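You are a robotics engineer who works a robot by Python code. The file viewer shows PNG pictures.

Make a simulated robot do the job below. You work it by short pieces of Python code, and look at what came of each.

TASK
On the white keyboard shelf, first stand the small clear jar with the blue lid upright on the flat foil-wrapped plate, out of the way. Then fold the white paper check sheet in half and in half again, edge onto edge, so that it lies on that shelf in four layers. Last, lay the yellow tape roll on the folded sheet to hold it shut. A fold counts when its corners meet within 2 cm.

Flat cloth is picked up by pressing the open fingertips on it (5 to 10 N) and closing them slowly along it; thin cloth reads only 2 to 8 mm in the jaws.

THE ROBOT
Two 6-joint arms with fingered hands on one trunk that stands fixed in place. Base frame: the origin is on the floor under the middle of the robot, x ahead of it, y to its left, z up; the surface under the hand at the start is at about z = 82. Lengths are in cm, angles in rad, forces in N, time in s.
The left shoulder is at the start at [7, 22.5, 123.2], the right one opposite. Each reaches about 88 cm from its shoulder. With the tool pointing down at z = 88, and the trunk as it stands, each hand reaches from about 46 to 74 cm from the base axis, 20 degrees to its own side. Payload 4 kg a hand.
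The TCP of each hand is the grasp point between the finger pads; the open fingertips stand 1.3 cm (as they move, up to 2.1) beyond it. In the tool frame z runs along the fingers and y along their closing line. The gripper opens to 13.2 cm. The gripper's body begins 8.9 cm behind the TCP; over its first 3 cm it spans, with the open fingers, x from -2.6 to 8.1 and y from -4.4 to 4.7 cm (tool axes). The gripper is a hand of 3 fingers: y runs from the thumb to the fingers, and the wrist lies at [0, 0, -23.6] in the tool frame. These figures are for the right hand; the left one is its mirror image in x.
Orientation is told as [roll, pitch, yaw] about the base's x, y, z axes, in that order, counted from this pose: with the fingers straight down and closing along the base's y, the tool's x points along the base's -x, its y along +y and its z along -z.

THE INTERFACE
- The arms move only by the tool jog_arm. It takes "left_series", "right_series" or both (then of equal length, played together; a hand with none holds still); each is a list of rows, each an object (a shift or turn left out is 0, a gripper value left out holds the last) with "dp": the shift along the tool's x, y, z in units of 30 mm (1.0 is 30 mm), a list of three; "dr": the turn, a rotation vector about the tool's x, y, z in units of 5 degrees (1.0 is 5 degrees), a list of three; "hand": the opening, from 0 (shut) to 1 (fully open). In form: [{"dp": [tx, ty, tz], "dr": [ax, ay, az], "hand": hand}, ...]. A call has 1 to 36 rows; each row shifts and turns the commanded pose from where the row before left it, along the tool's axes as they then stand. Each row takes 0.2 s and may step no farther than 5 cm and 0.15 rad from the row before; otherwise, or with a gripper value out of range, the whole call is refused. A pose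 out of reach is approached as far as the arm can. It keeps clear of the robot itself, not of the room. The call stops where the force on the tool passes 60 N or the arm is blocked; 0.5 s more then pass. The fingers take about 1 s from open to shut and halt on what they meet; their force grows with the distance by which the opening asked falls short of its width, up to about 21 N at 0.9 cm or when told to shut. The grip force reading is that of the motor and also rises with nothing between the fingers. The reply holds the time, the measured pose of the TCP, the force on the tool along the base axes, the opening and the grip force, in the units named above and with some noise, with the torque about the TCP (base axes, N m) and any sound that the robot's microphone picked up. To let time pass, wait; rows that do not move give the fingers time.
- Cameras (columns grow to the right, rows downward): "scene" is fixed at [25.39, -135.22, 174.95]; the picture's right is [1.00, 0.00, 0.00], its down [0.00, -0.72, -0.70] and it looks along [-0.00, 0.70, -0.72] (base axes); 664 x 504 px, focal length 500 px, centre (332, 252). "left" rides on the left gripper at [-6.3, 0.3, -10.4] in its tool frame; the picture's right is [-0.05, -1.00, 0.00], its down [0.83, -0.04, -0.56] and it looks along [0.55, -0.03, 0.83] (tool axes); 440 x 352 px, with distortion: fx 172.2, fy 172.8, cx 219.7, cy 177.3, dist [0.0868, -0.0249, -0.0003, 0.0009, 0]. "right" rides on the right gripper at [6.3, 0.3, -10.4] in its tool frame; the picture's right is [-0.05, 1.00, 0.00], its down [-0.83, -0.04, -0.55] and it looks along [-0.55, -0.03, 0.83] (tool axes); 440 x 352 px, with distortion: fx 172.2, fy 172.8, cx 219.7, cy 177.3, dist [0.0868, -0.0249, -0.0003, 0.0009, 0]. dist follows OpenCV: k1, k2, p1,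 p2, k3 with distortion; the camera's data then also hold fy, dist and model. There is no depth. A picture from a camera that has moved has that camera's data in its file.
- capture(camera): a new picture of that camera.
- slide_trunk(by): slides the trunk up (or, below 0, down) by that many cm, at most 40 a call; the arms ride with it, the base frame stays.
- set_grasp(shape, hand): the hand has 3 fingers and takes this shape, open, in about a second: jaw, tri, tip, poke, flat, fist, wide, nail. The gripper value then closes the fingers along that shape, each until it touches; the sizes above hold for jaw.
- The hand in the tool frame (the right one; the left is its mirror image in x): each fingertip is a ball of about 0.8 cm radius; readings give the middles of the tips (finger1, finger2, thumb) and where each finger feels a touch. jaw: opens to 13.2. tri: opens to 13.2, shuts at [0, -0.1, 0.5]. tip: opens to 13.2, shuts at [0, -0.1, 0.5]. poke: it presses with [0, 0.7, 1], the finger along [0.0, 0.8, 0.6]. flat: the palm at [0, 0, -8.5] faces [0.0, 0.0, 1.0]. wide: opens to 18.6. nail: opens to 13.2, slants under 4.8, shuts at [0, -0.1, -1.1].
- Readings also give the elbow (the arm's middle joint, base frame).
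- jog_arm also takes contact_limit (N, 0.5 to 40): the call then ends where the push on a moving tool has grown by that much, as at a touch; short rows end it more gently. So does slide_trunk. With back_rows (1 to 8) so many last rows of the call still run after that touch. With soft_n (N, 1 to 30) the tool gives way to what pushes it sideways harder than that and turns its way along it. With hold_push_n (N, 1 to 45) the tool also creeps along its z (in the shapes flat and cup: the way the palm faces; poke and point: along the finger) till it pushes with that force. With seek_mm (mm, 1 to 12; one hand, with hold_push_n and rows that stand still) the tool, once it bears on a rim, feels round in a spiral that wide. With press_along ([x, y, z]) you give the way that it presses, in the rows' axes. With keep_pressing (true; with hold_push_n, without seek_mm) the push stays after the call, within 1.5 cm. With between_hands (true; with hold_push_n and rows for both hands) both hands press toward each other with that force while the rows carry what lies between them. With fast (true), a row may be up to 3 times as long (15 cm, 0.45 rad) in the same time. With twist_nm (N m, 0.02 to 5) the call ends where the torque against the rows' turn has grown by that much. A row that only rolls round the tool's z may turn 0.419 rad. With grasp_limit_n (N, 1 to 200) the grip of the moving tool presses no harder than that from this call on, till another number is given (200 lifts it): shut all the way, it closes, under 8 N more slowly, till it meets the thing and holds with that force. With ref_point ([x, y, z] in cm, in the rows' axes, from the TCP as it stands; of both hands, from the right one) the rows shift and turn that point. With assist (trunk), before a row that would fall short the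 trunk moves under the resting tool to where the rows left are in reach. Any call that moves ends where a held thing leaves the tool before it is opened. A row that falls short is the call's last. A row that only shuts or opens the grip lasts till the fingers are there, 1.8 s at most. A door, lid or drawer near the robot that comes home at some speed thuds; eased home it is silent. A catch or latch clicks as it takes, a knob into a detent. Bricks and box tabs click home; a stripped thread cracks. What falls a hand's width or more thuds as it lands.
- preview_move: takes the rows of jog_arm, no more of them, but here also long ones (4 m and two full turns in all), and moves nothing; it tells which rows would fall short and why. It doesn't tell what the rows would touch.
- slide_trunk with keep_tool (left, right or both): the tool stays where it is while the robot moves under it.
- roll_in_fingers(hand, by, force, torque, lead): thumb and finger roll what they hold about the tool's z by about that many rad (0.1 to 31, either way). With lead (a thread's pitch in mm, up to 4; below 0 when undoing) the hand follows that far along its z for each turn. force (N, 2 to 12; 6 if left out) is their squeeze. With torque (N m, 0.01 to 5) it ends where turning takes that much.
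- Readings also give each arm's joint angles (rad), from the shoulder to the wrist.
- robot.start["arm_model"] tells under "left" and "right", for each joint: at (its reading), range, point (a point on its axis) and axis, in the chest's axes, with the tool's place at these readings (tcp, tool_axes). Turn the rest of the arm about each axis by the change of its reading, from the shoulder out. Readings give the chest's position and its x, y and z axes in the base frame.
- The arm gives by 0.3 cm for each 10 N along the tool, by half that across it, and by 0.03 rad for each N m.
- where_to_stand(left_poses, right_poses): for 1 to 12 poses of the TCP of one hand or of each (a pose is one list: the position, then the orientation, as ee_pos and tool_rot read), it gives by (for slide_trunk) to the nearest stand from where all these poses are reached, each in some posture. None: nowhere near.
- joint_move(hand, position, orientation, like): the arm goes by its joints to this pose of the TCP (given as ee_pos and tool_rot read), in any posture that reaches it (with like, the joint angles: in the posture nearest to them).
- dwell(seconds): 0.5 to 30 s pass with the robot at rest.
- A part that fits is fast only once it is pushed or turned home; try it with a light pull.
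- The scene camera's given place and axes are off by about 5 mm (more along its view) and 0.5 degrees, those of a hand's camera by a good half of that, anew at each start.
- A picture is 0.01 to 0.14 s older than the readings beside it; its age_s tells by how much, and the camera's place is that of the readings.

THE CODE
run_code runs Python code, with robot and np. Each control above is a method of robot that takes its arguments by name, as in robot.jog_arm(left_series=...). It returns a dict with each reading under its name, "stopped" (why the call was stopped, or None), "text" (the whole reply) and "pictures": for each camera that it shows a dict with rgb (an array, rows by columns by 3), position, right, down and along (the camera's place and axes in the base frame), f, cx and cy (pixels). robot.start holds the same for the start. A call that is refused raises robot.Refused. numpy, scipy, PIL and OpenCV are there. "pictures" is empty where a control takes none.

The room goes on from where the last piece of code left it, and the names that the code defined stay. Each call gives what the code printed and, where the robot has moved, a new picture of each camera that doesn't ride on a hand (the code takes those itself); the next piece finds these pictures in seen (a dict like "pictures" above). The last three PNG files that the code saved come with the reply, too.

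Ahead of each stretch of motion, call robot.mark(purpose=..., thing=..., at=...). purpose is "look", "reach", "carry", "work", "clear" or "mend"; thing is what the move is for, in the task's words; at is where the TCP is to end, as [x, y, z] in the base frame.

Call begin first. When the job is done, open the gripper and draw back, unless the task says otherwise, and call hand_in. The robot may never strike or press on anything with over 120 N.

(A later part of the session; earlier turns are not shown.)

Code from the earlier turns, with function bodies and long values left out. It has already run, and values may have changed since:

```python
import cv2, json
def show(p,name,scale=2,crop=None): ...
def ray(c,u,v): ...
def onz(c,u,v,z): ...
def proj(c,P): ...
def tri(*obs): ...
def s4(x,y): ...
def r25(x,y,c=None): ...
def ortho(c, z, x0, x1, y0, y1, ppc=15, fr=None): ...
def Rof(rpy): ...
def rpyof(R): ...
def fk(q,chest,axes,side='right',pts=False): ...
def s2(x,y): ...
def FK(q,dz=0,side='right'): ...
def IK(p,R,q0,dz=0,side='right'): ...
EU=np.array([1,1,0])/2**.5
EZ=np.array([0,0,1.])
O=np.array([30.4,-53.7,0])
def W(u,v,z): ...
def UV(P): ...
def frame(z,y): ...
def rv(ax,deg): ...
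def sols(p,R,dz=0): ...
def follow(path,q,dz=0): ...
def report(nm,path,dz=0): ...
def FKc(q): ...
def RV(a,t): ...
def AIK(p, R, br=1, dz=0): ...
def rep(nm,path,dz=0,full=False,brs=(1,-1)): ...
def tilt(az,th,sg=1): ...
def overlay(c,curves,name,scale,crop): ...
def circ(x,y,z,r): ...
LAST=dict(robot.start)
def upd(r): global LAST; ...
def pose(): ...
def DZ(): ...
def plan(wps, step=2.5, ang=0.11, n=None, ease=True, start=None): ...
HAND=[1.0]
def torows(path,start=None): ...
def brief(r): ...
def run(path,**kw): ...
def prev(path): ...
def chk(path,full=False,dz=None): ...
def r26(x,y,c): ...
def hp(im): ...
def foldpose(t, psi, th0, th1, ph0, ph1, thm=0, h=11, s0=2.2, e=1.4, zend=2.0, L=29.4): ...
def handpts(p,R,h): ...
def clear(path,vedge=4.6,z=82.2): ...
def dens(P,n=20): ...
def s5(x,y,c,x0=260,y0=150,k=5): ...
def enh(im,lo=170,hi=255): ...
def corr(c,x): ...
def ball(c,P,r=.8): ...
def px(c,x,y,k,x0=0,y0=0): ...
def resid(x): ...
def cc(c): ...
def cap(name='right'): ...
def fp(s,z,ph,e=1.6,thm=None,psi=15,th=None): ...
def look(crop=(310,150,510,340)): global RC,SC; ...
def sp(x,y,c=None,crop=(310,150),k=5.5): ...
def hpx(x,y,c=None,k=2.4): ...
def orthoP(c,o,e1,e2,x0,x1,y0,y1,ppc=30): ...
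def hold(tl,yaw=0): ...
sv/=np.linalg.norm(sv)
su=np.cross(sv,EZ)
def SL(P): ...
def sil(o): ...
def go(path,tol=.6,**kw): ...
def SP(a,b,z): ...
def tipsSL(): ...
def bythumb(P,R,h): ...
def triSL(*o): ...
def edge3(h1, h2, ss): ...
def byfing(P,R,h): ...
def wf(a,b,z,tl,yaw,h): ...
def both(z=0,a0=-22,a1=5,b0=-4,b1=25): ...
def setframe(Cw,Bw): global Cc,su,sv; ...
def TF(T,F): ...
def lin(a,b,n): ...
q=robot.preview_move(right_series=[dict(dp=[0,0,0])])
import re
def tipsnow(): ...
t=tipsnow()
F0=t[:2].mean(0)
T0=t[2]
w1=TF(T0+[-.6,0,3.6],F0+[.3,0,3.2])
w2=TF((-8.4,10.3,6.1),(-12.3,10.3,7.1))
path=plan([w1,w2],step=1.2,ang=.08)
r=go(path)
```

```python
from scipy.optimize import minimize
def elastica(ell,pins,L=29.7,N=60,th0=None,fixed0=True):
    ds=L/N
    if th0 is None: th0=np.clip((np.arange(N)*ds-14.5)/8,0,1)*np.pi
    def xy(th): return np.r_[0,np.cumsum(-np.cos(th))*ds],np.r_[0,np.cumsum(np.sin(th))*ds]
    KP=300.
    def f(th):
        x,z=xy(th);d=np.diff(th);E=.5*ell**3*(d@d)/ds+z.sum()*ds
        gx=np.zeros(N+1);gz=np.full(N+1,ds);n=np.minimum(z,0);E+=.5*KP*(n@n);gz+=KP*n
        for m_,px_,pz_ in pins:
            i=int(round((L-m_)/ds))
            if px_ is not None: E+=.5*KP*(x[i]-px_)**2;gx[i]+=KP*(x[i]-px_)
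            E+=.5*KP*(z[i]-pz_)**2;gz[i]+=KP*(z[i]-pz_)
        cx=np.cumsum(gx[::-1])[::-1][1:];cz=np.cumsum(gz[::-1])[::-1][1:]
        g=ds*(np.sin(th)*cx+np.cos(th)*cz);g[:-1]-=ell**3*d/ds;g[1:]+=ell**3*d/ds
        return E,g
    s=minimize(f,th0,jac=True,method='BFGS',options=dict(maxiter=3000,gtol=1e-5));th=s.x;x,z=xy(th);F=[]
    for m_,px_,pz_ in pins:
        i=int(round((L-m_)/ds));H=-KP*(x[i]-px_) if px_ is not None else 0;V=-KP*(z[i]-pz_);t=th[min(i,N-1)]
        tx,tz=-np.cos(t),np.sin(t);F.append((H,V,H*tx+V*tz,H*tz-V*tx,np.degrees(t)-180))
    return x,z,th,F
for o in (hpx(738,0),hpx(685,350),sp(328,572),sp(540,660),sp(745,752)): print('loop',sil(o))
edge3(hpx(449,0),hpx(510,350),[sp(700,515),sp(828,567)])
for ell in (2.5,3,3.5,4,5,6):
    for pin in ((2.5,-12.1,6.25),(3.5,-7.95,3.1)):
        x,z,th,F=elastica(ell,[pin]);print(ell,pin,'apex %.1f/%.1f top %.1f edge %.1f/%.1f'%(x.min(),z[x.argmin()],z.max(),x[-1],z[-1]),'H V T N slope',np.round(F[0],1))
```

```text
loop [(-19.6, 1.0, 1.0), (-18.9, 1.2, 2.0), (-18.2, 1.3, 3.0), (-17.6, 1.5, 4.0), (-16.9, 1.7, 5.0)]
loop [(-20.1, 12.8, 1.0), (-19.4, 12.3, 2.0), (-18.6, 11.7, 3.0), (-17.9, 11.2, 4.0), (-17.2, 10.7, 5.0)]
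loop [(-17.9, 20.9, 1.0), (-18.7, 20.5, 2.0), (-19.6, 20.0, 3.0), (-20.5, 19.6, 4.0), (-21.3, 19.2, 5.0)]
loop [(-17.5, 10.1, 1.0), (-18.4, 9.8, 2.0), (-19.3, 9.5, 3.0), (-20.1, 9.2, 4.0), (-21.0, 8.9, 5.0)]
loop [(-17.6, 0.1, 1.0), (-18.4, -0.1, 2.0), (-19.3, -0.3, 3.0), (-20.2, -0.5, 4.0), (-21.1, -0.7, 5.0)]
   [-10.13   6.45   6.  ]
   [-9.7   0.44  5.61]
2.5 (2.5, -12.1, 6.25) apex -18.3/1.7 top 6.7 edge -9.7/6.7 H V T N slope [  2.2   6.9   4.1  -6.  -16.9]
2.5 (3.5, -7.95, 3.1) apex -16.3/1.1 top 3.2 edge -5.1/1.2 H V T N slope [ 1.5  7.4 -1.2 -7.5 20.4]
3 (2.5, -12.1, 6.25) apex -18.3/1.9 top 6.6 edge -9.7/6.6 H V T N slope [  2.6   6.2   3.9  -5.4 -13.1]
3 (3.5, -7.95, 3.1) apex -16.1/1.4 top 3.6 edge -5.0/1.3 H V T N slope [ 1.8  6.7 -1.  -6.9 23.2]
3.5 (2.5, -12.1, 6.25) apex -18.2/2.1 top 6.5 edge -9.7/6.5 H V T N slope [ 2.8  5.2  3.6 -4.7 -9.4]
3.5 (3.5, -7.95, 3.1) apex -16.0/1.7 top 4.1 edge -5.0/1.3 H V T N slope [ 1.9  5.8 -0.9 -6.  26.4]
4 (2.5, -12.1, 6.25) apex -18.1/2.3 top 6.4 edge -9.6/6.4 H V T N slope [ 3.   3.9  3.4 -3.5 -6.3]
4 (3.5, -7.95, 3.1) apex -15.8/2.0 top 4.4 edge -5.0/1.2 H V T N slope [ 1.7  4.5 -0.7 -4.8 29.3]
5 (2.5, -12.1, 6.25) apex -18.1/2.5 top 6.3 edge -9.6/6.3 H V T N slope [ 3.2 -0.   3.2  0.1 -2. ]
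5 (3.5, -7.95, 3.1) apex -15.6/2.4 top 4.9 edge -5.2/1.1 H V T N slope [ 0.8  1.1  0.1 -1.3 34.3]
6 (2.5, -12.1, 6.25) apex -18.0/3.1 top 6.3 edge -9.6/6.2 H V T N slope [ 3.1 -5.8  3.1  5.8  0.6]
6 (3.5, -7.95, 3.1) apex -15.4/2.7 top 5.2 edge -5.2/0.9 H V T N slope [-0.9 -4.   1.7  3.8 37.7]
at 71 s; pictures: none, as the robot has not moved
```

```python
ell=5.8
for m_ in (2.5,):
  for z_ in (6,4.5,3,2,1,.3):
    row=[]
    for a_ in (-12,-10,-8,-6,-4,-2.5):
        x,z,th,F=elastica(ell,[(m_,a_,z_)]);H,V,T,N,sl=F[0]
        row.append('%5.2f(N%4.1f H%5.1f s%3.0f e%3.1f)'%(T/N if N>0 else 9,N,H,sl,z[-1]))
    print(m_,z_,*row)
for m_ in (8,10):
  for z_ in (4.5,3,2,1,.3):
    row=[]
    for a_ in (-15,-13,-11,-10,-8):
        x,z,th,F=elastica(ell,[(m_,a_,z_)]);H,V,T,N,sl=F[0]
        row.append('%5.2f(N%4.1f H%5.1f s%3.0f e%3.1f x%4.1f)'%(T/N if N>0 else 9,N,H,sl,z[-1],x[-1]))
    print(m_,z_,*row)
```

```text
2.5 6  0.65(N 4.7 H  2.8 s  3 e5.9)  1.29(N 2.3 H  2.7 s  7 e5.7)  7.17(N 0.4 H  2.7 s 10 e5.5)  9.00(N-1.2 H  2.8 s 12 e5.5)  9.00(N-2.4 H  2.9 s 12 e5.5)  9.00(N-3.3 H  3.0 s 11 e5.5)
2.5 4.5  0.44(N 6.8 H  0.7 s 18 e3.7)  0.67(N 3.8 H  1.0 s 21 e3.6)  1.33(N 1.6 H  1.3 s 23 e3.5)  9.00(N-0.2 H  1.7 s 23 e3.5)  9.00(N-1.7 H  2.0 s 22 e3.5)  9.00(N-2.6 H  2.2 s 22 e3.6)
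2.5 3  0.41(N 8.7 H -2.0 s 34 e1.6)  0.47(N 5.3 H -1.1 s 36 e1.6)  0.60(N 2.7 H -0.3 s 36 e1.5)  1.37(N 0.8 H  0.4 s 35 e1.6)  9.00(N-0.8 H  0.9 s 33 e1.6)  9.00(N-1.9 H  1.2 s 32 e1.7)
2.5 2  0.43(N 9.7 H -4.1 s 46 e0.2)  0.43(N 6.1 H -2.5 s 46 e0.2)  0.42(N 3.5 H -1.4 s 45 e0.3)  0.47(N 1.4 H -0.5 s 43 e0.3)  9.00(N-0.3 H  0.2 s 41 e0.4)  9.00(N-1.3 H  0.6 s 38 e0.4)
2.5 1  0.39(N29.5 H -6.6 s 33 e-0.0)  0.39(N23.5 H -4.7 s 32 e-0.0)  0.39(N18.6 H -3.2 s 31 e-0.0)  0.40(N14.3 H -2.1 s 30 e-0.0)  0.42(N10.6 H -1.2 s 29 e-0.0)  0.44(N 8.0 H -0.7 s 28 e-0.0)
2.5 0.3  0.19(N46.6 H -9.4 s 22 e-0.1)  0.18(N38.3 H -7.0 s 20 e-0.1)  0.17(N31.3 H -5.1 s 19 e-0.1)  0.16(N25.6 H -3.7 s 17 e-0.1)  0.16(N20.5 H -2.6 s 16 e-0.1)  0.15(N17.1 H -2.0 s 15 e-0.0)
8 4.5  0.01(N17.0 H  4.7 s-15 e4.3 x-7.2)  0.13(N11.0 H  0.5 s  5 e1.7 x-5.7)  0.19(N 5.9 H -0.8 s 18 e0.3 x-4.4)  0.22(N 4.3 H -0.8 s 22 e-0.0 x-3.5)  0.38(N 2.4 H -0.2 s 26 e-0.0 x-1.5)
8 3  0.10(N36.0 H -2.1 s  9 e-0.0 x-7.8)  0.19(N27.6 H -4.1 s 19 e-0.0 x-5.7)  0.25(N20.1 H -4.0 s 25 e-0.0 x-3.7)  0.28(N17.0 H -3.5 s 27 e-0.0 x-2.7)  0.31(N12.0 H -2.6 s 29 e-0.0 x-0.7)
8 2  0.17(N60.3 H -9.7 s 19 e-0.0 x-7.4)  0.24(N41.9 H -9.9 s 27 e-0.0 x-5.4)  0.27(N29.6 H -8.0 s 30 e-0.0 x-3.4)  0.28(N25.1 H -7.1 s 31 e-0.0 x-2.4)  0.29(N18.0 H -5.2 s 32 e-0.0 x-0.4)
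8 1  0.24(N86.0 H-23.6 s 29 e-0.0 x-7.2)  0.26(N60.6 H-18.7 s 32 e-0.0 x-5.2)  0.26(N44.4 H-13.8 s 32 e-0.0 x-3.3)  0.26(N38.3 H-11.7 s 32 e-0.0 x-2.3)  0.25(N28.9 H -8.6 s 31 e-0.0 x-0.2)
8 0.3  0.22(N119.6 H-36.4 s 30 e-0.0 x-7.1)  0.21(N88.8 H-25.9 s 28 e-0.0 x-5.1)  0.19(N68.4 H-18.6 s 26 e-0.0 x-3.1)  0.18(N60.9 H-16.1 s 25 e-0.0 x-2.1)  0.17(N48.5 H-11.8 s 23 e-0.0 x-0.1)
10 4.5 -0.08(N12.6 H  6.8 s-37 e5.1 x-5.4) -0.01(N10.6 H  1.3 s -8 e0.8 x-4.1)  0.12(N 9.3 H -0.1 s  7 e-0.0 x-2.3)  0.18(N 8.3 H -0.3 s 12 e-0.0 x-1.3)  0.28(N 5.7 H -0.4 s 19 e-0.0 x 0.8)
10 3 -0.08(N44.6 H  5.8 s-12 e-0.0 x-5.9)  0.09(N37.4 H -1.5 s  7 e-0.0 x-3.6)  0.18(N27.4 H -4.0 s 19 e-0.0 x-1.6)  0.22(N23.0 H -4.1 s 22 e-0.0 x-0.6)  0.26(N16.0 H -3.5 s 27 e-0.0 x 1.4)
10 2  0.03(N84.9 H  0.5 s  1 e-0.0 x-5.4)  0.17(N58.7 H -9.9 s 19 e-0.0 x-3.4)  0.24(N40.0 H-10.0 s 28 e-0.0 x-1.4)  0.26(N33.6 H -9.2 s 30 e-0.0 x-0.5)  0.28(N24.0 H -7.1 s 32 e-0.0 x 1.5)
10 1  0.16(N129.0 H-20.4 s 18 e-0.0 x-5.2)  0.24(N85.7 H-23.7 s 29 e-0.0 x-3.2)  0.26(N60.4 H-18.6 s 32 e-0.0 x-1.3)  0.26(N51.4 H-15.9 s 32 e-0.0 x-0.3)  0.26(N38.2 H-11.6 s 32 e-0.0 x 1.7)
10 0.3  0.20(N171.1 H-45.5 s 26 e-0.0 x-5.1)  0.22(N119.1 H-36.2 s 30 e-0.0 x-3.1)  0.21(N88.5 H-25.7 s 28 e-0.0 x-1.1)  0.20(N77.8 H-22.3 s 27 e-0.0 x-0.1)  0.18(N60.8 H-16.1 s 25 e-0.0 x 1.9)
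at 71 s; pictures: none, as the robot has not moved
```

```python
robot.mark(purpose='mend',thing='white paper check sheet',at=wf(-2.5,10.3,1.2,0,0,.05)[0].tolist())
path=plan([wf(-11.9,10.4,4.3,6,0,.175),wf(-11.2,10.4,2.2,0,0,.07),wf(-10.2,10.4,1.3,0,0,.04),wf(-7.5,10.4,1.25,0,0,.04)],step=.7,ang=.06);chk(path)
r=go(path);print(tipsSL())
look();both()
```

```text
rows 15 margin 0.51@14 top elbow uvz [  9.26   8.51 136.45] end q [ 2.22  0.68  1.68  2.36  0.55 -0.87]
t 73.9 stop None p [ 49.74 -42.67  83.78] uvz [21.47 -5.88 83.78] rot [0.002, -0.004, 2.576] F [0.0, 0.2, -0.2] w 0.38 gf 0.0 q [2.217, 0.684, 0.0, 1.676, 2.353, 0.553, -0.878] chest z 121.26
[[-7.72  9.22  1.03]
 [-7.71 11.7   1.1 ]
 [-5.4  10.5   1.26]]
at 74 s; pictures: scene, r1.png, s.png, o1.png
```

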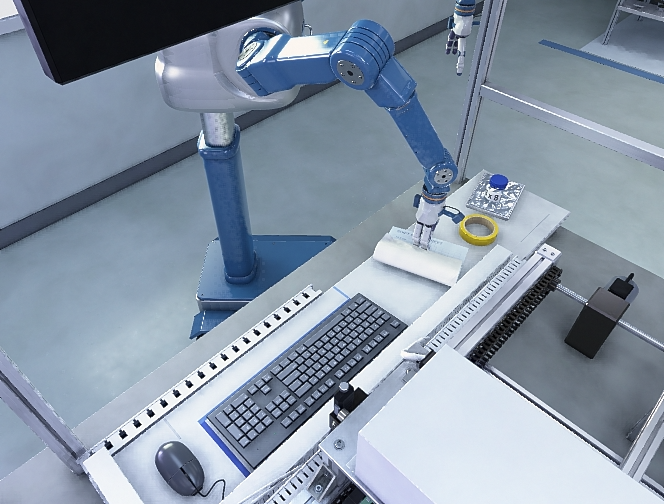

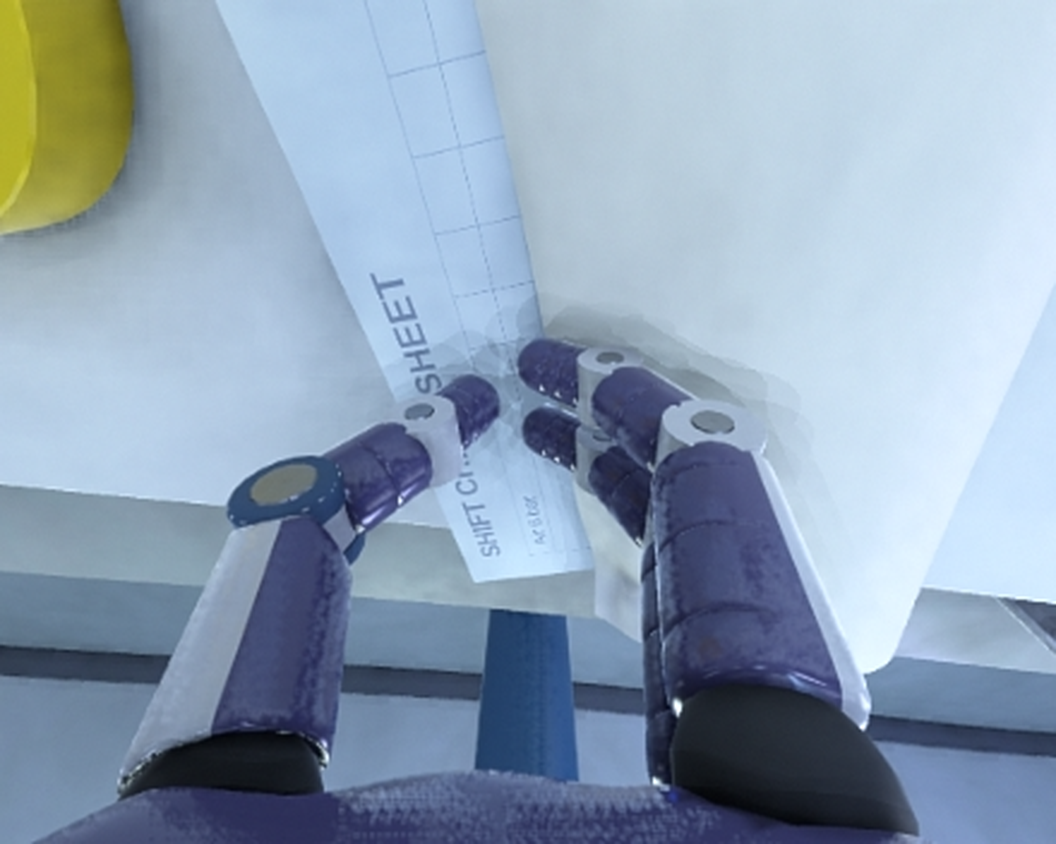

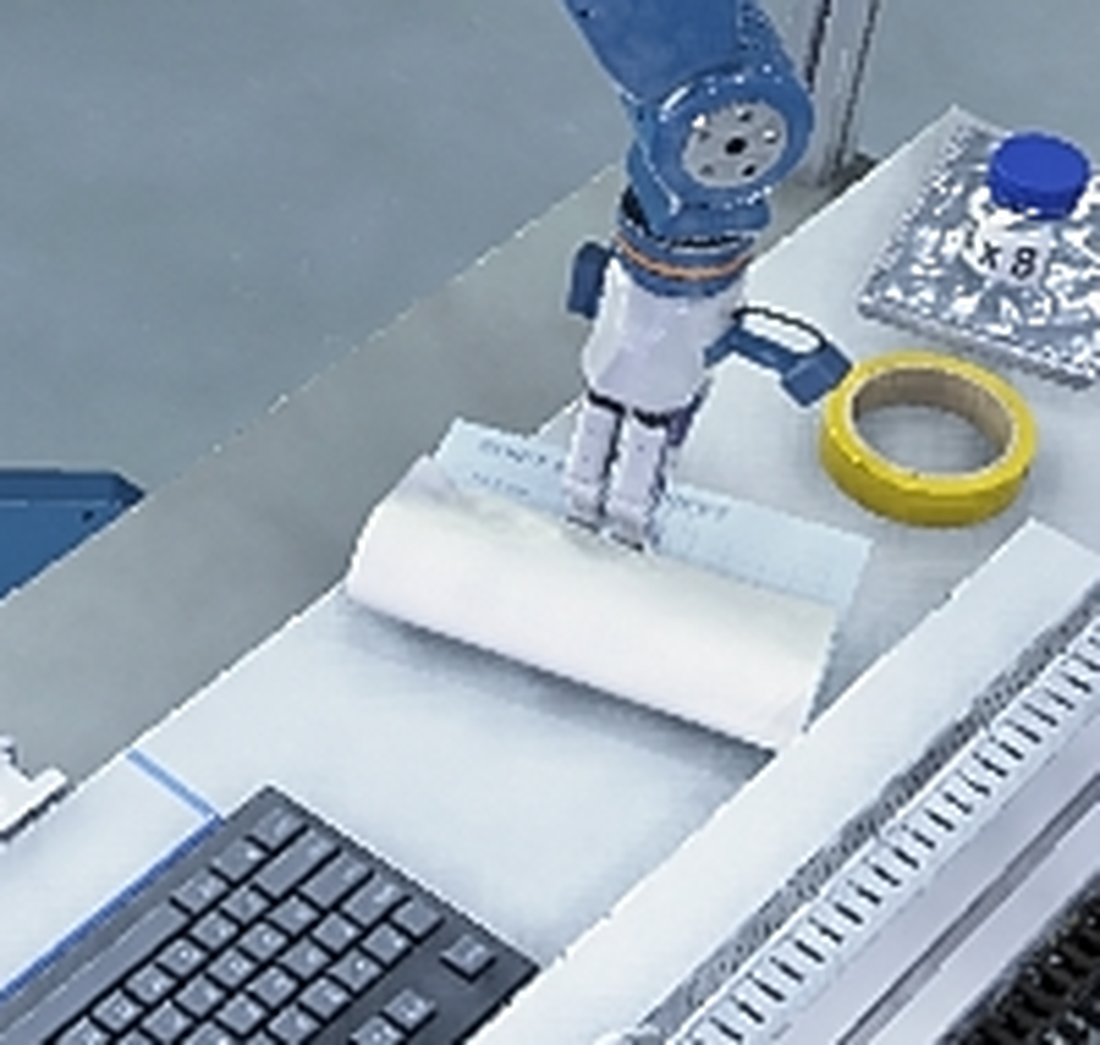

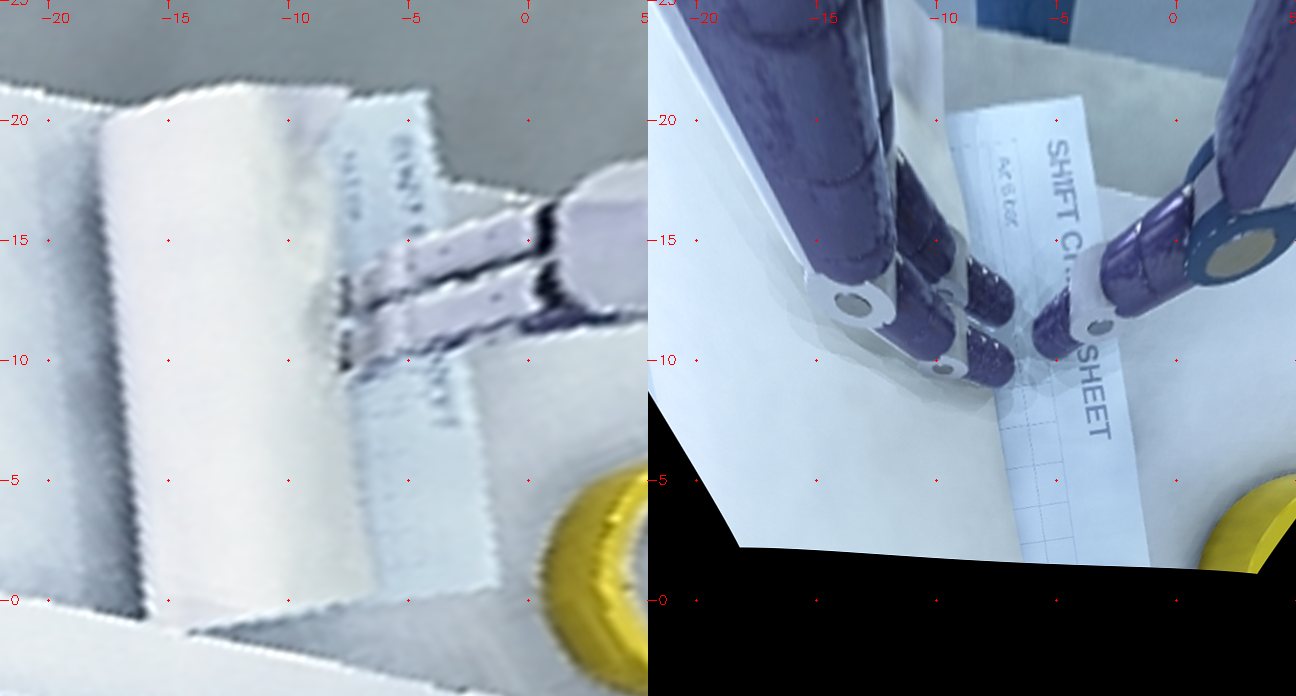

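```python
setframe(onz(*sp(871,542),82.15)+.2*EU,onz(*hpx(473,582),82.15))
print(SL(onz(*hpx(215,0),82.15)),SL(onz(*sp(457,421),82.15)))
for q in ((475,0),(520,220),(540,325),(578,500),(592,568)): print('top edge',SL(onz(*hpx(*q),82.25)))
print(tipsSL(),LAST['right_fingertips'])
show(RC,'r1.png',8,(170,100,300,230))
show(SC,'s.png',11,(360,205,480,300))
p,R=pose();F1=p+R@np.array(LAST['right_fingertips'][0])
print('hand yaw vs sheet',np.degrees(np.arctan2(-R[:,1]@sv,-R[:,1]@su)))
for tl in (0,-10,-18):
    print(tl,[ (yw,round(AIK(p,hold(tl,yw),1,DZ())[1],2)) for yw in (-8,20,45,70,90)])
```

```text
len 20.6 angle 19.9 [ 28.92 -14.39  82.15] [21.93  4.96 82.15]
[0.2 0.8 0. ] [-0.54 20.78  0.  ]
top edge [-5.04  1.71  0.1 ]
top edge [-5.19  5.7   0.1 ]
top edge [-5.25  8.58  0.1 ]
top edge [-5.56 16.08  0.1 ]
top edge [-5.68 20.42  0.1 ]
[[-5.33  9.44  1.03]
 [-4.99 11.9   1.1 ]
 [-2.87 10.41  1.26]] [[1.25, 1.07, 0.6], [-1.23, 1.05, 0.54], [-0.02, -1.25, 0.37]]
hand yaw vs sheet -7.28612584794667
0 [(-8, np.float64(0.52)), (20, np.float64(0.52)), (45, np.float64(0.52)), (70, np.float64(0.52)), (90, np.float64(0.43))]
-10 [(-8, np.float64(0.42)), (20, np.float64(0.23)), (45, np.float64(0.15)), (70, np.float64(0.14)), (90, np.float64(0.14))]
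-18 [(-8, np.float64(0.28)), (20, np.float64(-0.0)), (45, np.float64(-0.08)), (70, np.float64(-0.05)), (90, np.float64(0.01))]
at 74 s; pictures: r1.png, s.png
```

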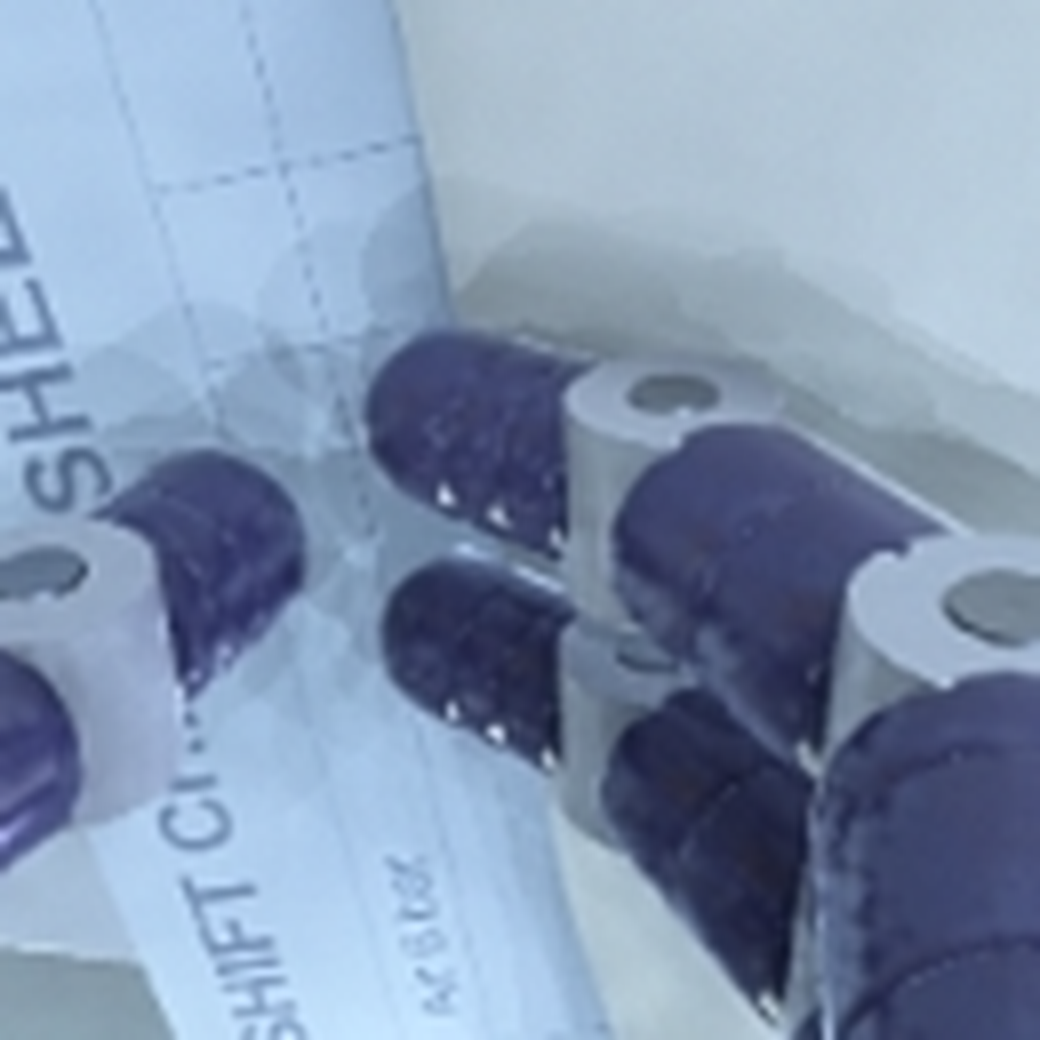

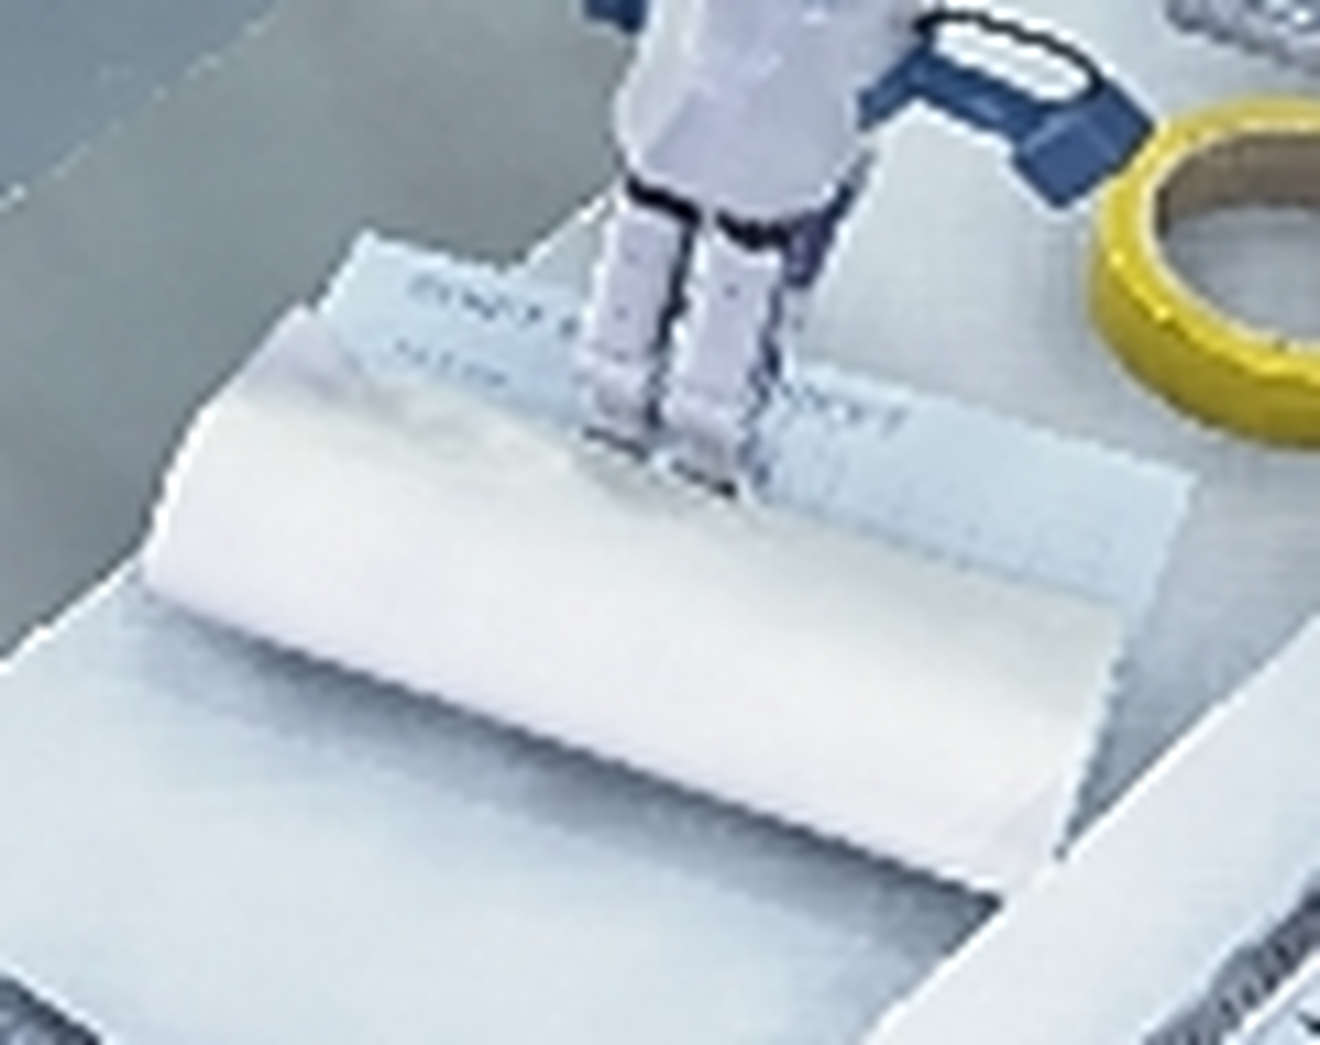

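```python
p,R=pose()
def ontool(o,x):
    a,d=ray(*o);a=R.T@(a-p);d=R.T@d;return a+d*(x-a[0])/d[0]
print('DIP',ontool(px(RC,676,393,8,170,100),2.1),'rim',ontool(px(RC,780,393,8,170,100),2.1),'PIP',ontool(hpx(712,421),2.2),'rim',ontool(hpx(767,421),2.2))
print('thumb DIP',ontool(hpx(419,411),.9),'PIP',ontool(hpx(283,484),1.2))
for dz in (-2,-10,-18):
    print(dz,[(tl,round(AIK(p,hold(tl,-8),1,dz)[1],2)) for tl in (-10,-20,-30,-40)])
    print(dz,[(tl,round(AIK(p,rv(su,-20)@hold(tl,-8),1,dz)[1],2)) for tl in (-10,-20,-30,-40)], UV(O+(rv(su,-20)@hold(0,-8))[:,2]))
for o in (hpx(1050,300),hpx(895,650),sp(350,592),sp(560,675),sp(770,750)): print('loop',sil(o))
```

```text
DIP [ 2.1   2.61 -1.04] rim [ 2.1   3.37 -1.14] PIP [ 2.2   3.96 -4.21] rim [ 2.2   4.88 -4.29]
thumb DIP [ 0.9  -2.48 -1.23] PIP [ 1.2  -4.44 -4.33]
-2 [(-10, np.float64(0.42)), (-20, np.float64(0.25)), (-30, np.float64(-0.01)), (-40, np.float64(-0.21))]
-2 [(-10, np.float64(0.53)), (-20, np.float64(-0.0)), (-30, np.float64(-0.04)), (-40, np.float64(-0.03))] [ 0.12 -0.32 -0.94]
-10 [(-10, np.float64(0.42)), (-20, np.float64(0.33)), (-30, np.float64(0.2)), (-40, np.float64(-0.03))]
-10 [(-10, np.float64(-0.02)), (-20, np.float64(-0.15)), (-30, np.float64(-0.2)), (-40, np.float64(-0.2))] [ 0.12 -0.32 -0.94]
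-18 [(-10, np.float64(0.2)), (-20, np.float64(0.08)), (-30, np.float64(-0.17)), (-40, np.float64(-0.1))]
-18 [(-10, np.float64(-0.21)), (-20, np.float64(-0.2)), (-30, np.float64(-0.28)), (-40, np.float64(-0.3))] [ 0.12 -0.32 -0.94]
loop [(-18.3, 10.1, 1.0), (-17.2, 9.6, 2.0), (-16.1, 9.1, 3.0), (-15.0, 8.5, 4.0), (-13.8, 8.0, 5.0)]
loop [(-19.2, 27.3, 1.0), (-18.0, 25.3, 2.0), (-16.8, 23.2, 3.0), (-15.6, 21.1, 4.0), (-14.4, 19.1, 5.0)]
loop [(-14.6, 21.0, 1.0), (-15.5, 20.7, 2.0), (-16.4, 20.4, 3.0), (-17.3, 20.1, 4.0), (-18.2, 19.8, 5.0)]
loop [(-15.4, 10.5, 1.0), (-16.3, 10.3, 2.0), (-17.2, 10.2, 3.0), (-18.1, 10.0, 4.0), (-19.0, 9.8, 5.0)]
loop [(-15.7, 0.8, 1.0), (-16.6, 0.7, 2.0), (-17.5, 0.6, 3.0), (-18.4, 0.6, 4.0), (-19.3, 0.5, 5.0)]
at 74 s; pictures: none, as the robot has not moved
```

```python
def pv(yaw,tl,side,h,P):
    # pose with finger1's centre at P; yaw against the sheet, tilt about the tool's x, side tilt lifts finger2
    R=rv(EZ,yaw)@rv(su,side)@hold(tl,0)
    return (P-R@np.array([1.22,h*6.6+.82,.57]),R,h)
F1=SP(-5.65,9.44,.98)
for side in (5,8):
 for tl in (-18,-22,-26):
  w=pv(-7,tl,side,.03,F1);print(side,tl,AIK(w[0],w[1],1,DZ())[:2],[SL(w[0]+w[1]@np.array(t)) for t in LAST['right_fingertips']][1:])
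pth=[pv(y,np.interp(-y,[7,90,180],[-22,-36,-36]),6,.03,F1) for y in np.linspace(-7,-180,13)]
chk(pth,True)
```

```text
5 -18 (array([ 2.24,  0.92,  1.57,  2.76,  0.62, -1.44]), np.float64(0.09894970328514452)) [array([-5.39, 11.87,  1.21]), array([-3.43, 10.33,  1.98])]
5 -22 (array([ 2.25,  0.97,  1.56,  2.83,  0.63, -1.53]), np.float64(0.0286069230353454)) [array([-5.39, 11.87,  1.21]), array([-3.5 , 10.33,  2.12])]
5 -26 (array([ 2.25,  1.02,  1.55,  2.91,  0.65, -1.64]), np.float64(-0.05017760646448677)) [array([-5.39, 11.87,  1.21]), array([-3.58, 10.33,  2.26])]
8 -18 (array([ 2.2 ,  0.89,  1.52,  2.86,  0.7 , -1.49]), np.float64(0.0014570498870951631)) [array([-5.39, 11.85,  1.34]), array([-3.44, 10.28,  2.03])]
8 -22 (array([ 2.21,  0.93,  1.5 ,  2.93,  0.71, -1.58]), np.float64(-0.06512404431518659)) [array([-5.4 , 11.85,  1.34]), array([-3.51, 10.27,  2.18])]
8 -26 (array([ 2.2 ,  0.97,  1.49,  3.  ,  0.72, -1.67]), np.float64(-0.1387444712402366)) [array([-5.4 , 11.85,  1.33]), array([-3.58, 10.26,  2.32])]
[[  2.24   0.96   1.54   2.87   0.66  -1.55  -0.     0.25   6.57 129.9 ]
 [  2.32   1.08   1.64   2.71   0.53  -1.24   0.15  -3.42   7.42 129.09]
 [  2.42   1.22   1.75   2.31   0.41  -0.72   0.55  -7.46   8.73 127.24]
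 [  2.55   1.41   1.86   1.63   0.42   0.04   0.42 -11.51  10.63 123.6 ]
 [  2.63   1.57   1.96   1.08   0.56   0.66  -0.   -13.79  12.33 119.63]
 [  2.44   1.31   2.04   0.54   0.52   1.62   0.47  -9.32   9.44 125.53]
 [  2.3    1.02   2.08   0.32   0.67   2.31   0.43  -1.85   7.11 129.84]
 [  2.22   0.77   2.07   0.46   0.75   2.67   0.33   5.89   6.62 132.36]
 [  2.17   0.57   2.03   0.71   0.75   2.88   0.12  12.25   7.47 133.5 ]
 [  2.13   0.42   1.94   1.02   0.72   2.94   0.06  16.8    8.72 133.72]
 [  2.09   0.33   1.83   1.38   0.71   2.9    0.1   19.69   9.67 133.26]
 [  2.05   0.28   1.7    1.73   0.76   2.81   0.19  21.33  10.06 132.29]
 [  2.     0.27   1.55   2.02   0.85   2.75   0.25  22.09   9.93 130.91]]
rows 13 margin -0.00@0 top elbow uvz [ 16.8    8.72 133.72] end q [2.   0.27 1.55 2.02 0.85 2.75]
at 74 s; pictures: none, as the robot has not moved
```

```python
HAND[0]=.04
path=[pv(-7,-20*f,4*f,.04,SP(-5.33-.33*f,9.44,1.03-.03*f)) for f in np.linspace(0,1,8)[1:]]
chk(path)
robot.mark(purpose='mend',thing='white paper check sheet',at=path[-1][0].tolist())
r=go(path);print(tipsSL())
p,R=pose()
r=run([(p-[0,0,.1*i],R,.04) for i in range(1,9)],contact_limit=2.5);print(tipsSL(),r.get('right_touch'))
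look();show(RC,'r2.png',8,(170,100,300,230))
for q in ((475,0),): pass
both(a0=-12,a1=2,b0=0,b1=22)
```

```text
rows 7 margin 0.10@6 top elbow uvz [  6.84   6.86 133.08] end q [ 2.26  0.96  1.59  2.76  0.61 -1.46]
t 75.6 stop None p [ 49.62 -43.4   84.23] uvz [20.87 -6.31 84.23] rot [-0.303, -0.058, 2.574] F [0.8, -0.6, 0.8] w 0.38 gf 0.0 q [2.269, 0.935, 0.0, 1.606, 2.686, 0.592, -1.372] chest z 121.26
[[-5.81  9.26  1.12]
 [-5.49 11.72  1.32]
 [-3.53 10.19  2.1 ]]
t 77.6 stop None p [ 49.4  -43.04  83.79] uvz [20.97 -5.9  83.79] rot [-0.297, -0.053, 2.582] F [0.3, 1.7, 0.5] w 0.38 gf 0.0 q [2.258, 0.934, 0.0, 1.618, 2.679, 0.569, -1.368] chest z 121.26
[[-5.45  9.64  0.79]
 [-5.27 12.06  0.88]
 [-3.29 10.56  1.65]] None
at 78 s; pictures: scene, s.png, r2.png, o1.png
```

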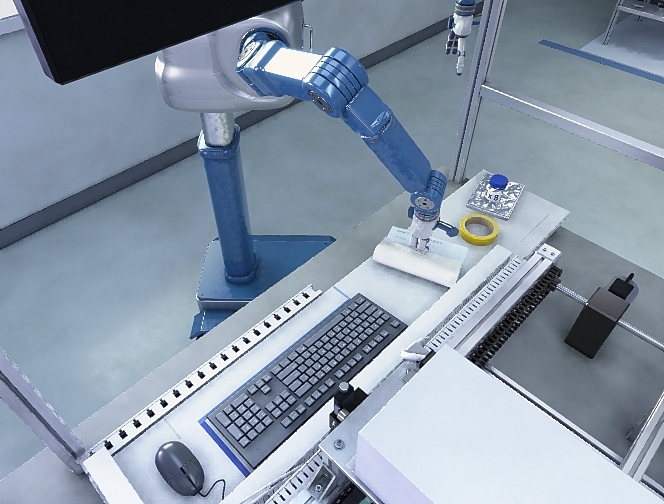

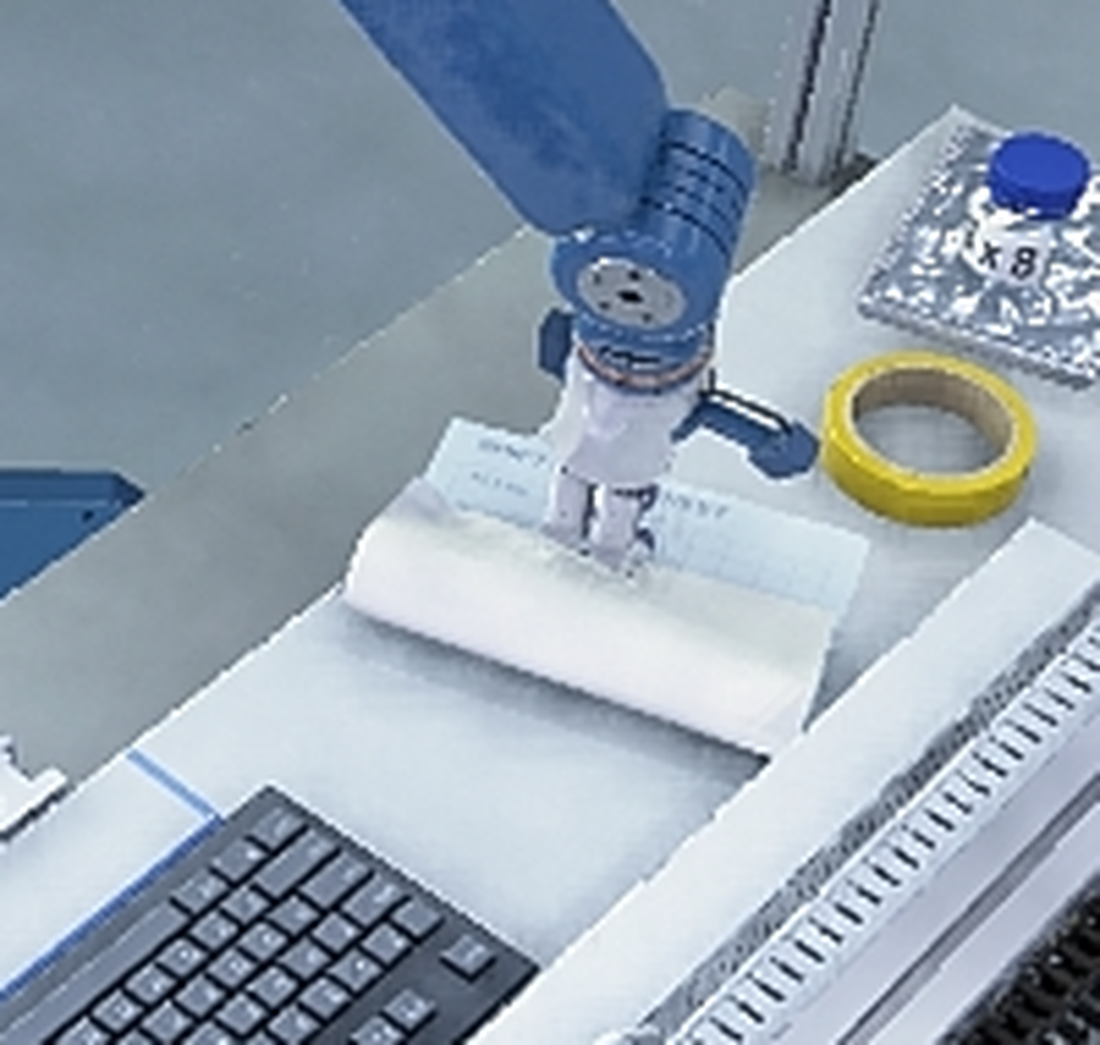

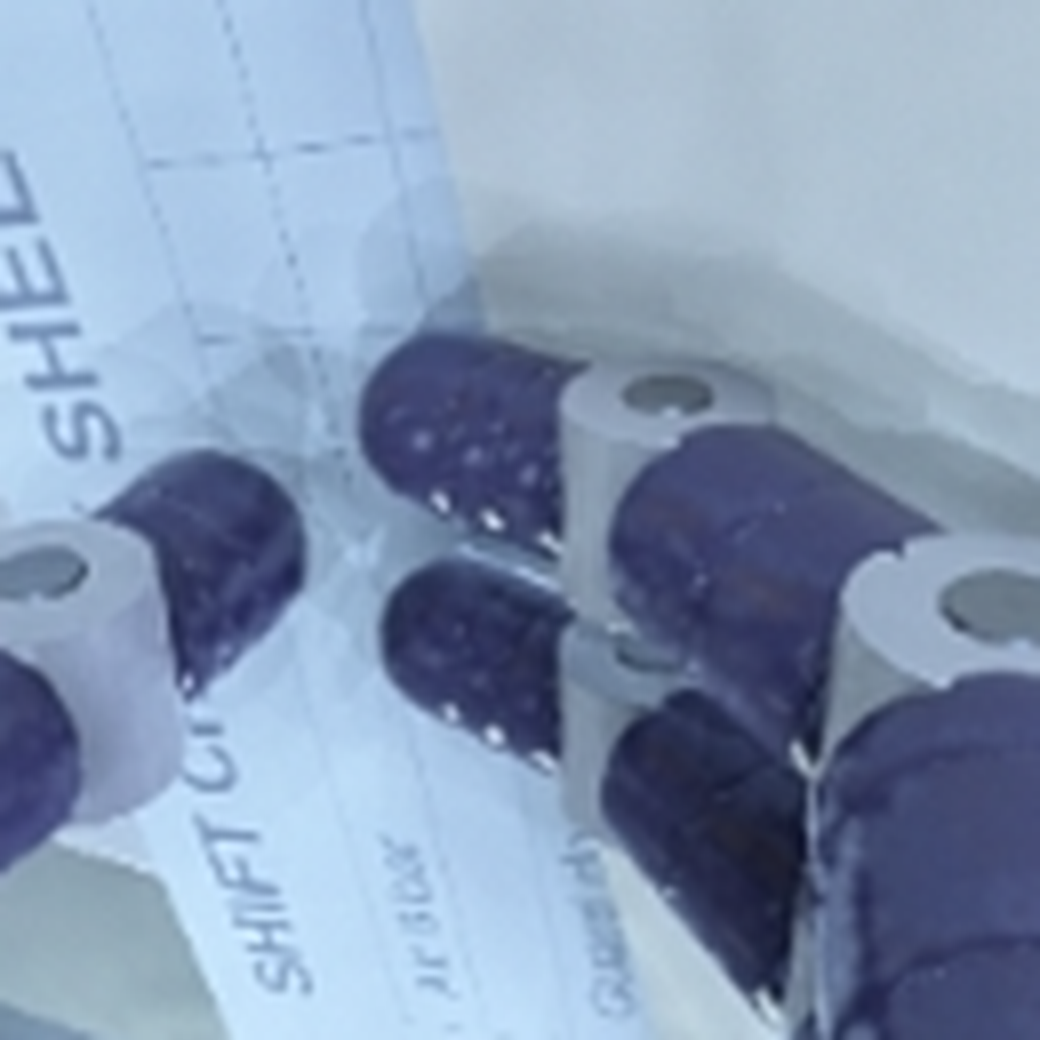

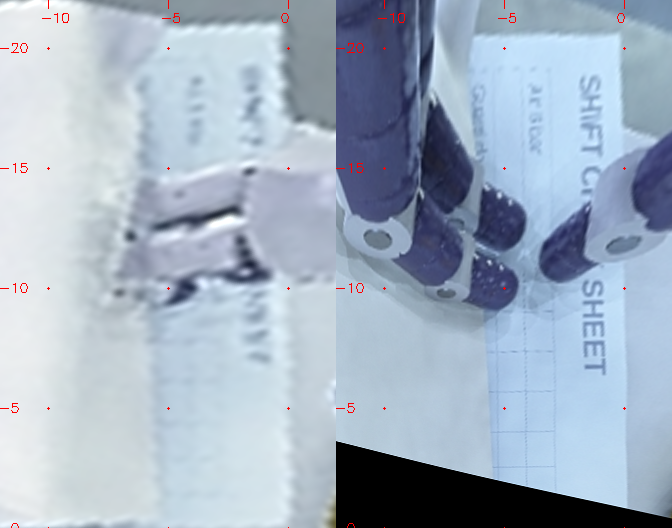

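```python
p,R=pose()
HP=dict(t1=[1.22,1.07,.57],t2=[-1.22,1.05,.54],th=[0,-1.25,.37],K1=[1.22,2.6,-1.04],K2=[-1.22,2.6,-1.04],P1=[1.22,3.96,-4.2],P2=[-1.22,3.96,-4.2])
HP={k:np.array(v) for k,v in HP.items()}
for k,v in HP.items(): print(k,SL(p+R@v))
for q in ((410,0),(485,330),(610,870),(650,1030)): print('edge',SL(onz(*px(RC,*q,8,170,100),82.25)))
sig=np.radians(29);tt=-np.cos(sig)*su+np.sin(sig)*EZ;nn=np.sin(sig)*su+np.cos(sig)*EZ;E0=SP(-5.9,0,0)
def MN(P): d=P-E0;return np.array([d@tt,d@sv,d@nn])
def st_(p,R): return ' '.join('%s(%.1f %.1f)'%(k,*MN(p+R@v)[[0,2]]) for k,v in HP.items())
print(st_(p,R))
K2w=p+R@HP['K2'];K2w=K2w-nn*(MN(K2w)[2]-.8)
for yw,ex,sd in ((0,0,6),(-15,2,12),(-30,6,15),(-45,8,15),(-55,8,15),(-65,6,12)):
    Rn=rv(nn,yw)@rv(tt,sd)@rv(sv,-ex)@R
    pn=K2w-Rn@HP['K2']
    print(yw,st_(pn,Rn),[round(AIK(pn,Rn,1,dz)[1],2) for dz in (DZ(),3,7)],AIK(pn,Rn,1,3)[0],np.degrees(np.arccos(-Rn[2,2])).round())
```

```text
t1 [-5.58  9.63  0.72]
t2 [-5.27 12.05  0.88]
th [-3.29 10.54  1.65]
K1 [-7.51  9.81  1.81]
K2 [-7.21 12.23  1.94]
P1 [-9.73  9.94  4.43]
P2 [-9.44 12.36  4.56]
edge [-5.72  6.33  0.1 ]
edge [-5.9   9.05  0.1 ]
edge [-6.32 15.74  0.1 ]
edge [-6.52 18.5   0.1 ]
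t1(0.1 0.8) t2(-0.1 1.1) th(-1.5 2.7) K1(2.3 0.8) K2(2.1 1.1) P1(5.5 2.0) P2(5.3 2.3)
0 t1(0.1 0.8) t2(-0.1 0.8) th(-1.5 2.6) K1(2.3 0.8) K2(2.1 0.8) P1(5.5 2.0) P2(5.3 2.0) [np.float64(0.39), np.float64(-0.01), np.float64(-0.12)] [ 2.11  0.89  1.62  2.88  0.37 -1.63] 18.0
-15 t1(0.8 1.1) t2(-0.0 0.9) th(-1.0 2.9) K1(2.9 1.0) K2(2.1 0.8) P1(5.9 2.1) P2(5.1 1.8) [np.float64(0.44), np.float64(0.69), np.float64(0.77)] [ 2.21  1.08  1.82  1.2   0.13 -0.01] 25.0
-30 t1(1.6 1.4) t2(0.2 1.1) th(-0.3 3.2) K1(3.4 1.2) K2(2.1 0.8) P1(6.1 2.0) P2(4.8 1.6) [np.float64(-0.06), np.float64(0.56), np.float64(0.65)] [2.22 1.2  1.95 0.04 0.38 1.14] 35.0
-45 t1(2.4 1.5) t2(0.6 1.2) th(0.5 3.3) K1(3.9 1.2) K2(2.1 0.8) P1(6.0 1.8) P2(4.2 1.5) [np.float64(-0.03), np.float64(0.48), np.float64(0.58)] [ 2.1   1.08  2.03 -0.2   0.72  1.62] 43.0
-55 t1(3.0 1.5) t2(0.9 1.2) th(1.1 3.3) K1(4.2 1.2) K2(2.1 0.8) P1(5.8 1.8) P2(3.7 1.5) [np.float64(0.34), np.float64(0.45), np.float64(0.56)] [ 1.99  0.91  2.06 -0.14  0.97  1.87] 48.0
-65 t1(3.5 1.3) t2(1.3 1.1) th(1.8 3.1) K1(4.4 1.0) K2(2.1 0.8) P1(5.5 1.9) P2(3.2 1.6) [np.float64(0.33), np.float64(0.45), np.float64(0.56)] [1.93 0.74 2.07 0.03 1.1  2.09] 50.0
at 78 s; pictures: none, as the robot has not moved
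```

```python
def gait(yw,ex,sd,dn=0):
    Rn=rv(nn,yw)@rv(tt,sd)@rv(sv,-ex)@R
    return K2w-dn*nn-Rn@HP['K2'],Rn,.04
for dz in (DZ(),):
  for yw,ex in ((0,0),(-10,0),(-20,2),(-30,4),(-40,6),(-50,7),(-60,6)):
    print(yw,[ (sd,*[round(float(x),2) for x in (AIK(*gait(yw,ex,sd)[:2],1,dz)[1],*AIK(*gait(yw,ex,sd)[:2],1,dz)[0][[1,3,4]])]) for sd in (6,12,18,24,30)])
```

```text
0 [(6, 0.39, 1.0, 2.48, 0.49), (12, 0.59, 1.09, 2.21, 0.43), (18, 0.52, 1.2, 1.89, 0.42), (24, 0.43, 1.36, 1.57, 0.49), (30, -0.03, 1.57, 1.31, 0.61)]
-10 [(6, 0.57, 1.12, 2.01, 0.41), (12, 0.51, 1.21, 1.66, 0.41), (18, 0.44, 1.34, 1.35, 0.48), (24, -0.01, 1.57, 1.12, 0.64), (30, -0.05, 1.57, 0.91, 0.59)]
-20 [(6, 0.46, 1.3, 1.47, 0.45), (12, 0.39, 1.44, 1.2, 0.55), (18, -0.02, 1.57, 0.99, 0.64), (24, -0.04, 1.57, 0.78, 0.63), (30, -0.06, 1.57, 0.56, 0.62)]
-30 [(6, -0.02, 1.57, 1.04, 0.63), (12, -0.03, 1.57, 0.84, 0.64), (18, -0.04, 1.57, 0.64, 0.65), (24, -0.04, 1.57, 0.45, 0.68), (30, -0.03, 1.57, 0.27, 0.71)]
-40 [(6, -0.05, 1.57, 0.66, 0.64), (12, -0.04, 1.57, 0.49, 0.69), (18, -0.03, 1.57, 0.34, 0.73), (24, -0.0, 1.57, 0.2, 0.78), (30, 0.34, 1.33, -0.04, 0.83)]
-50 [(6, -0.03, 1.57, 0.35, 0.74), (12, 0.37, 1.54, 0.23, 0.8), (18, 0.35, 1.27, 0.03, 0.86), (24, 0.33, 1.13, -0.05, 0.97), (30, 0.32, 1.01, -0.1, 1.09)]
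-60 [(6, 0.35, 1.23, 0.11, 0.88), (12, 0.34, 1.07, 0.06, 0.98), (18, 0.33, 0.94, 0.05, 1.09), (24, 0.33, 0.82, 0.06, 1.19), (30, 0.34, 0.71, 0.09, 1.29)]
at 78 s; pictures: none, as the robot has not moved
```

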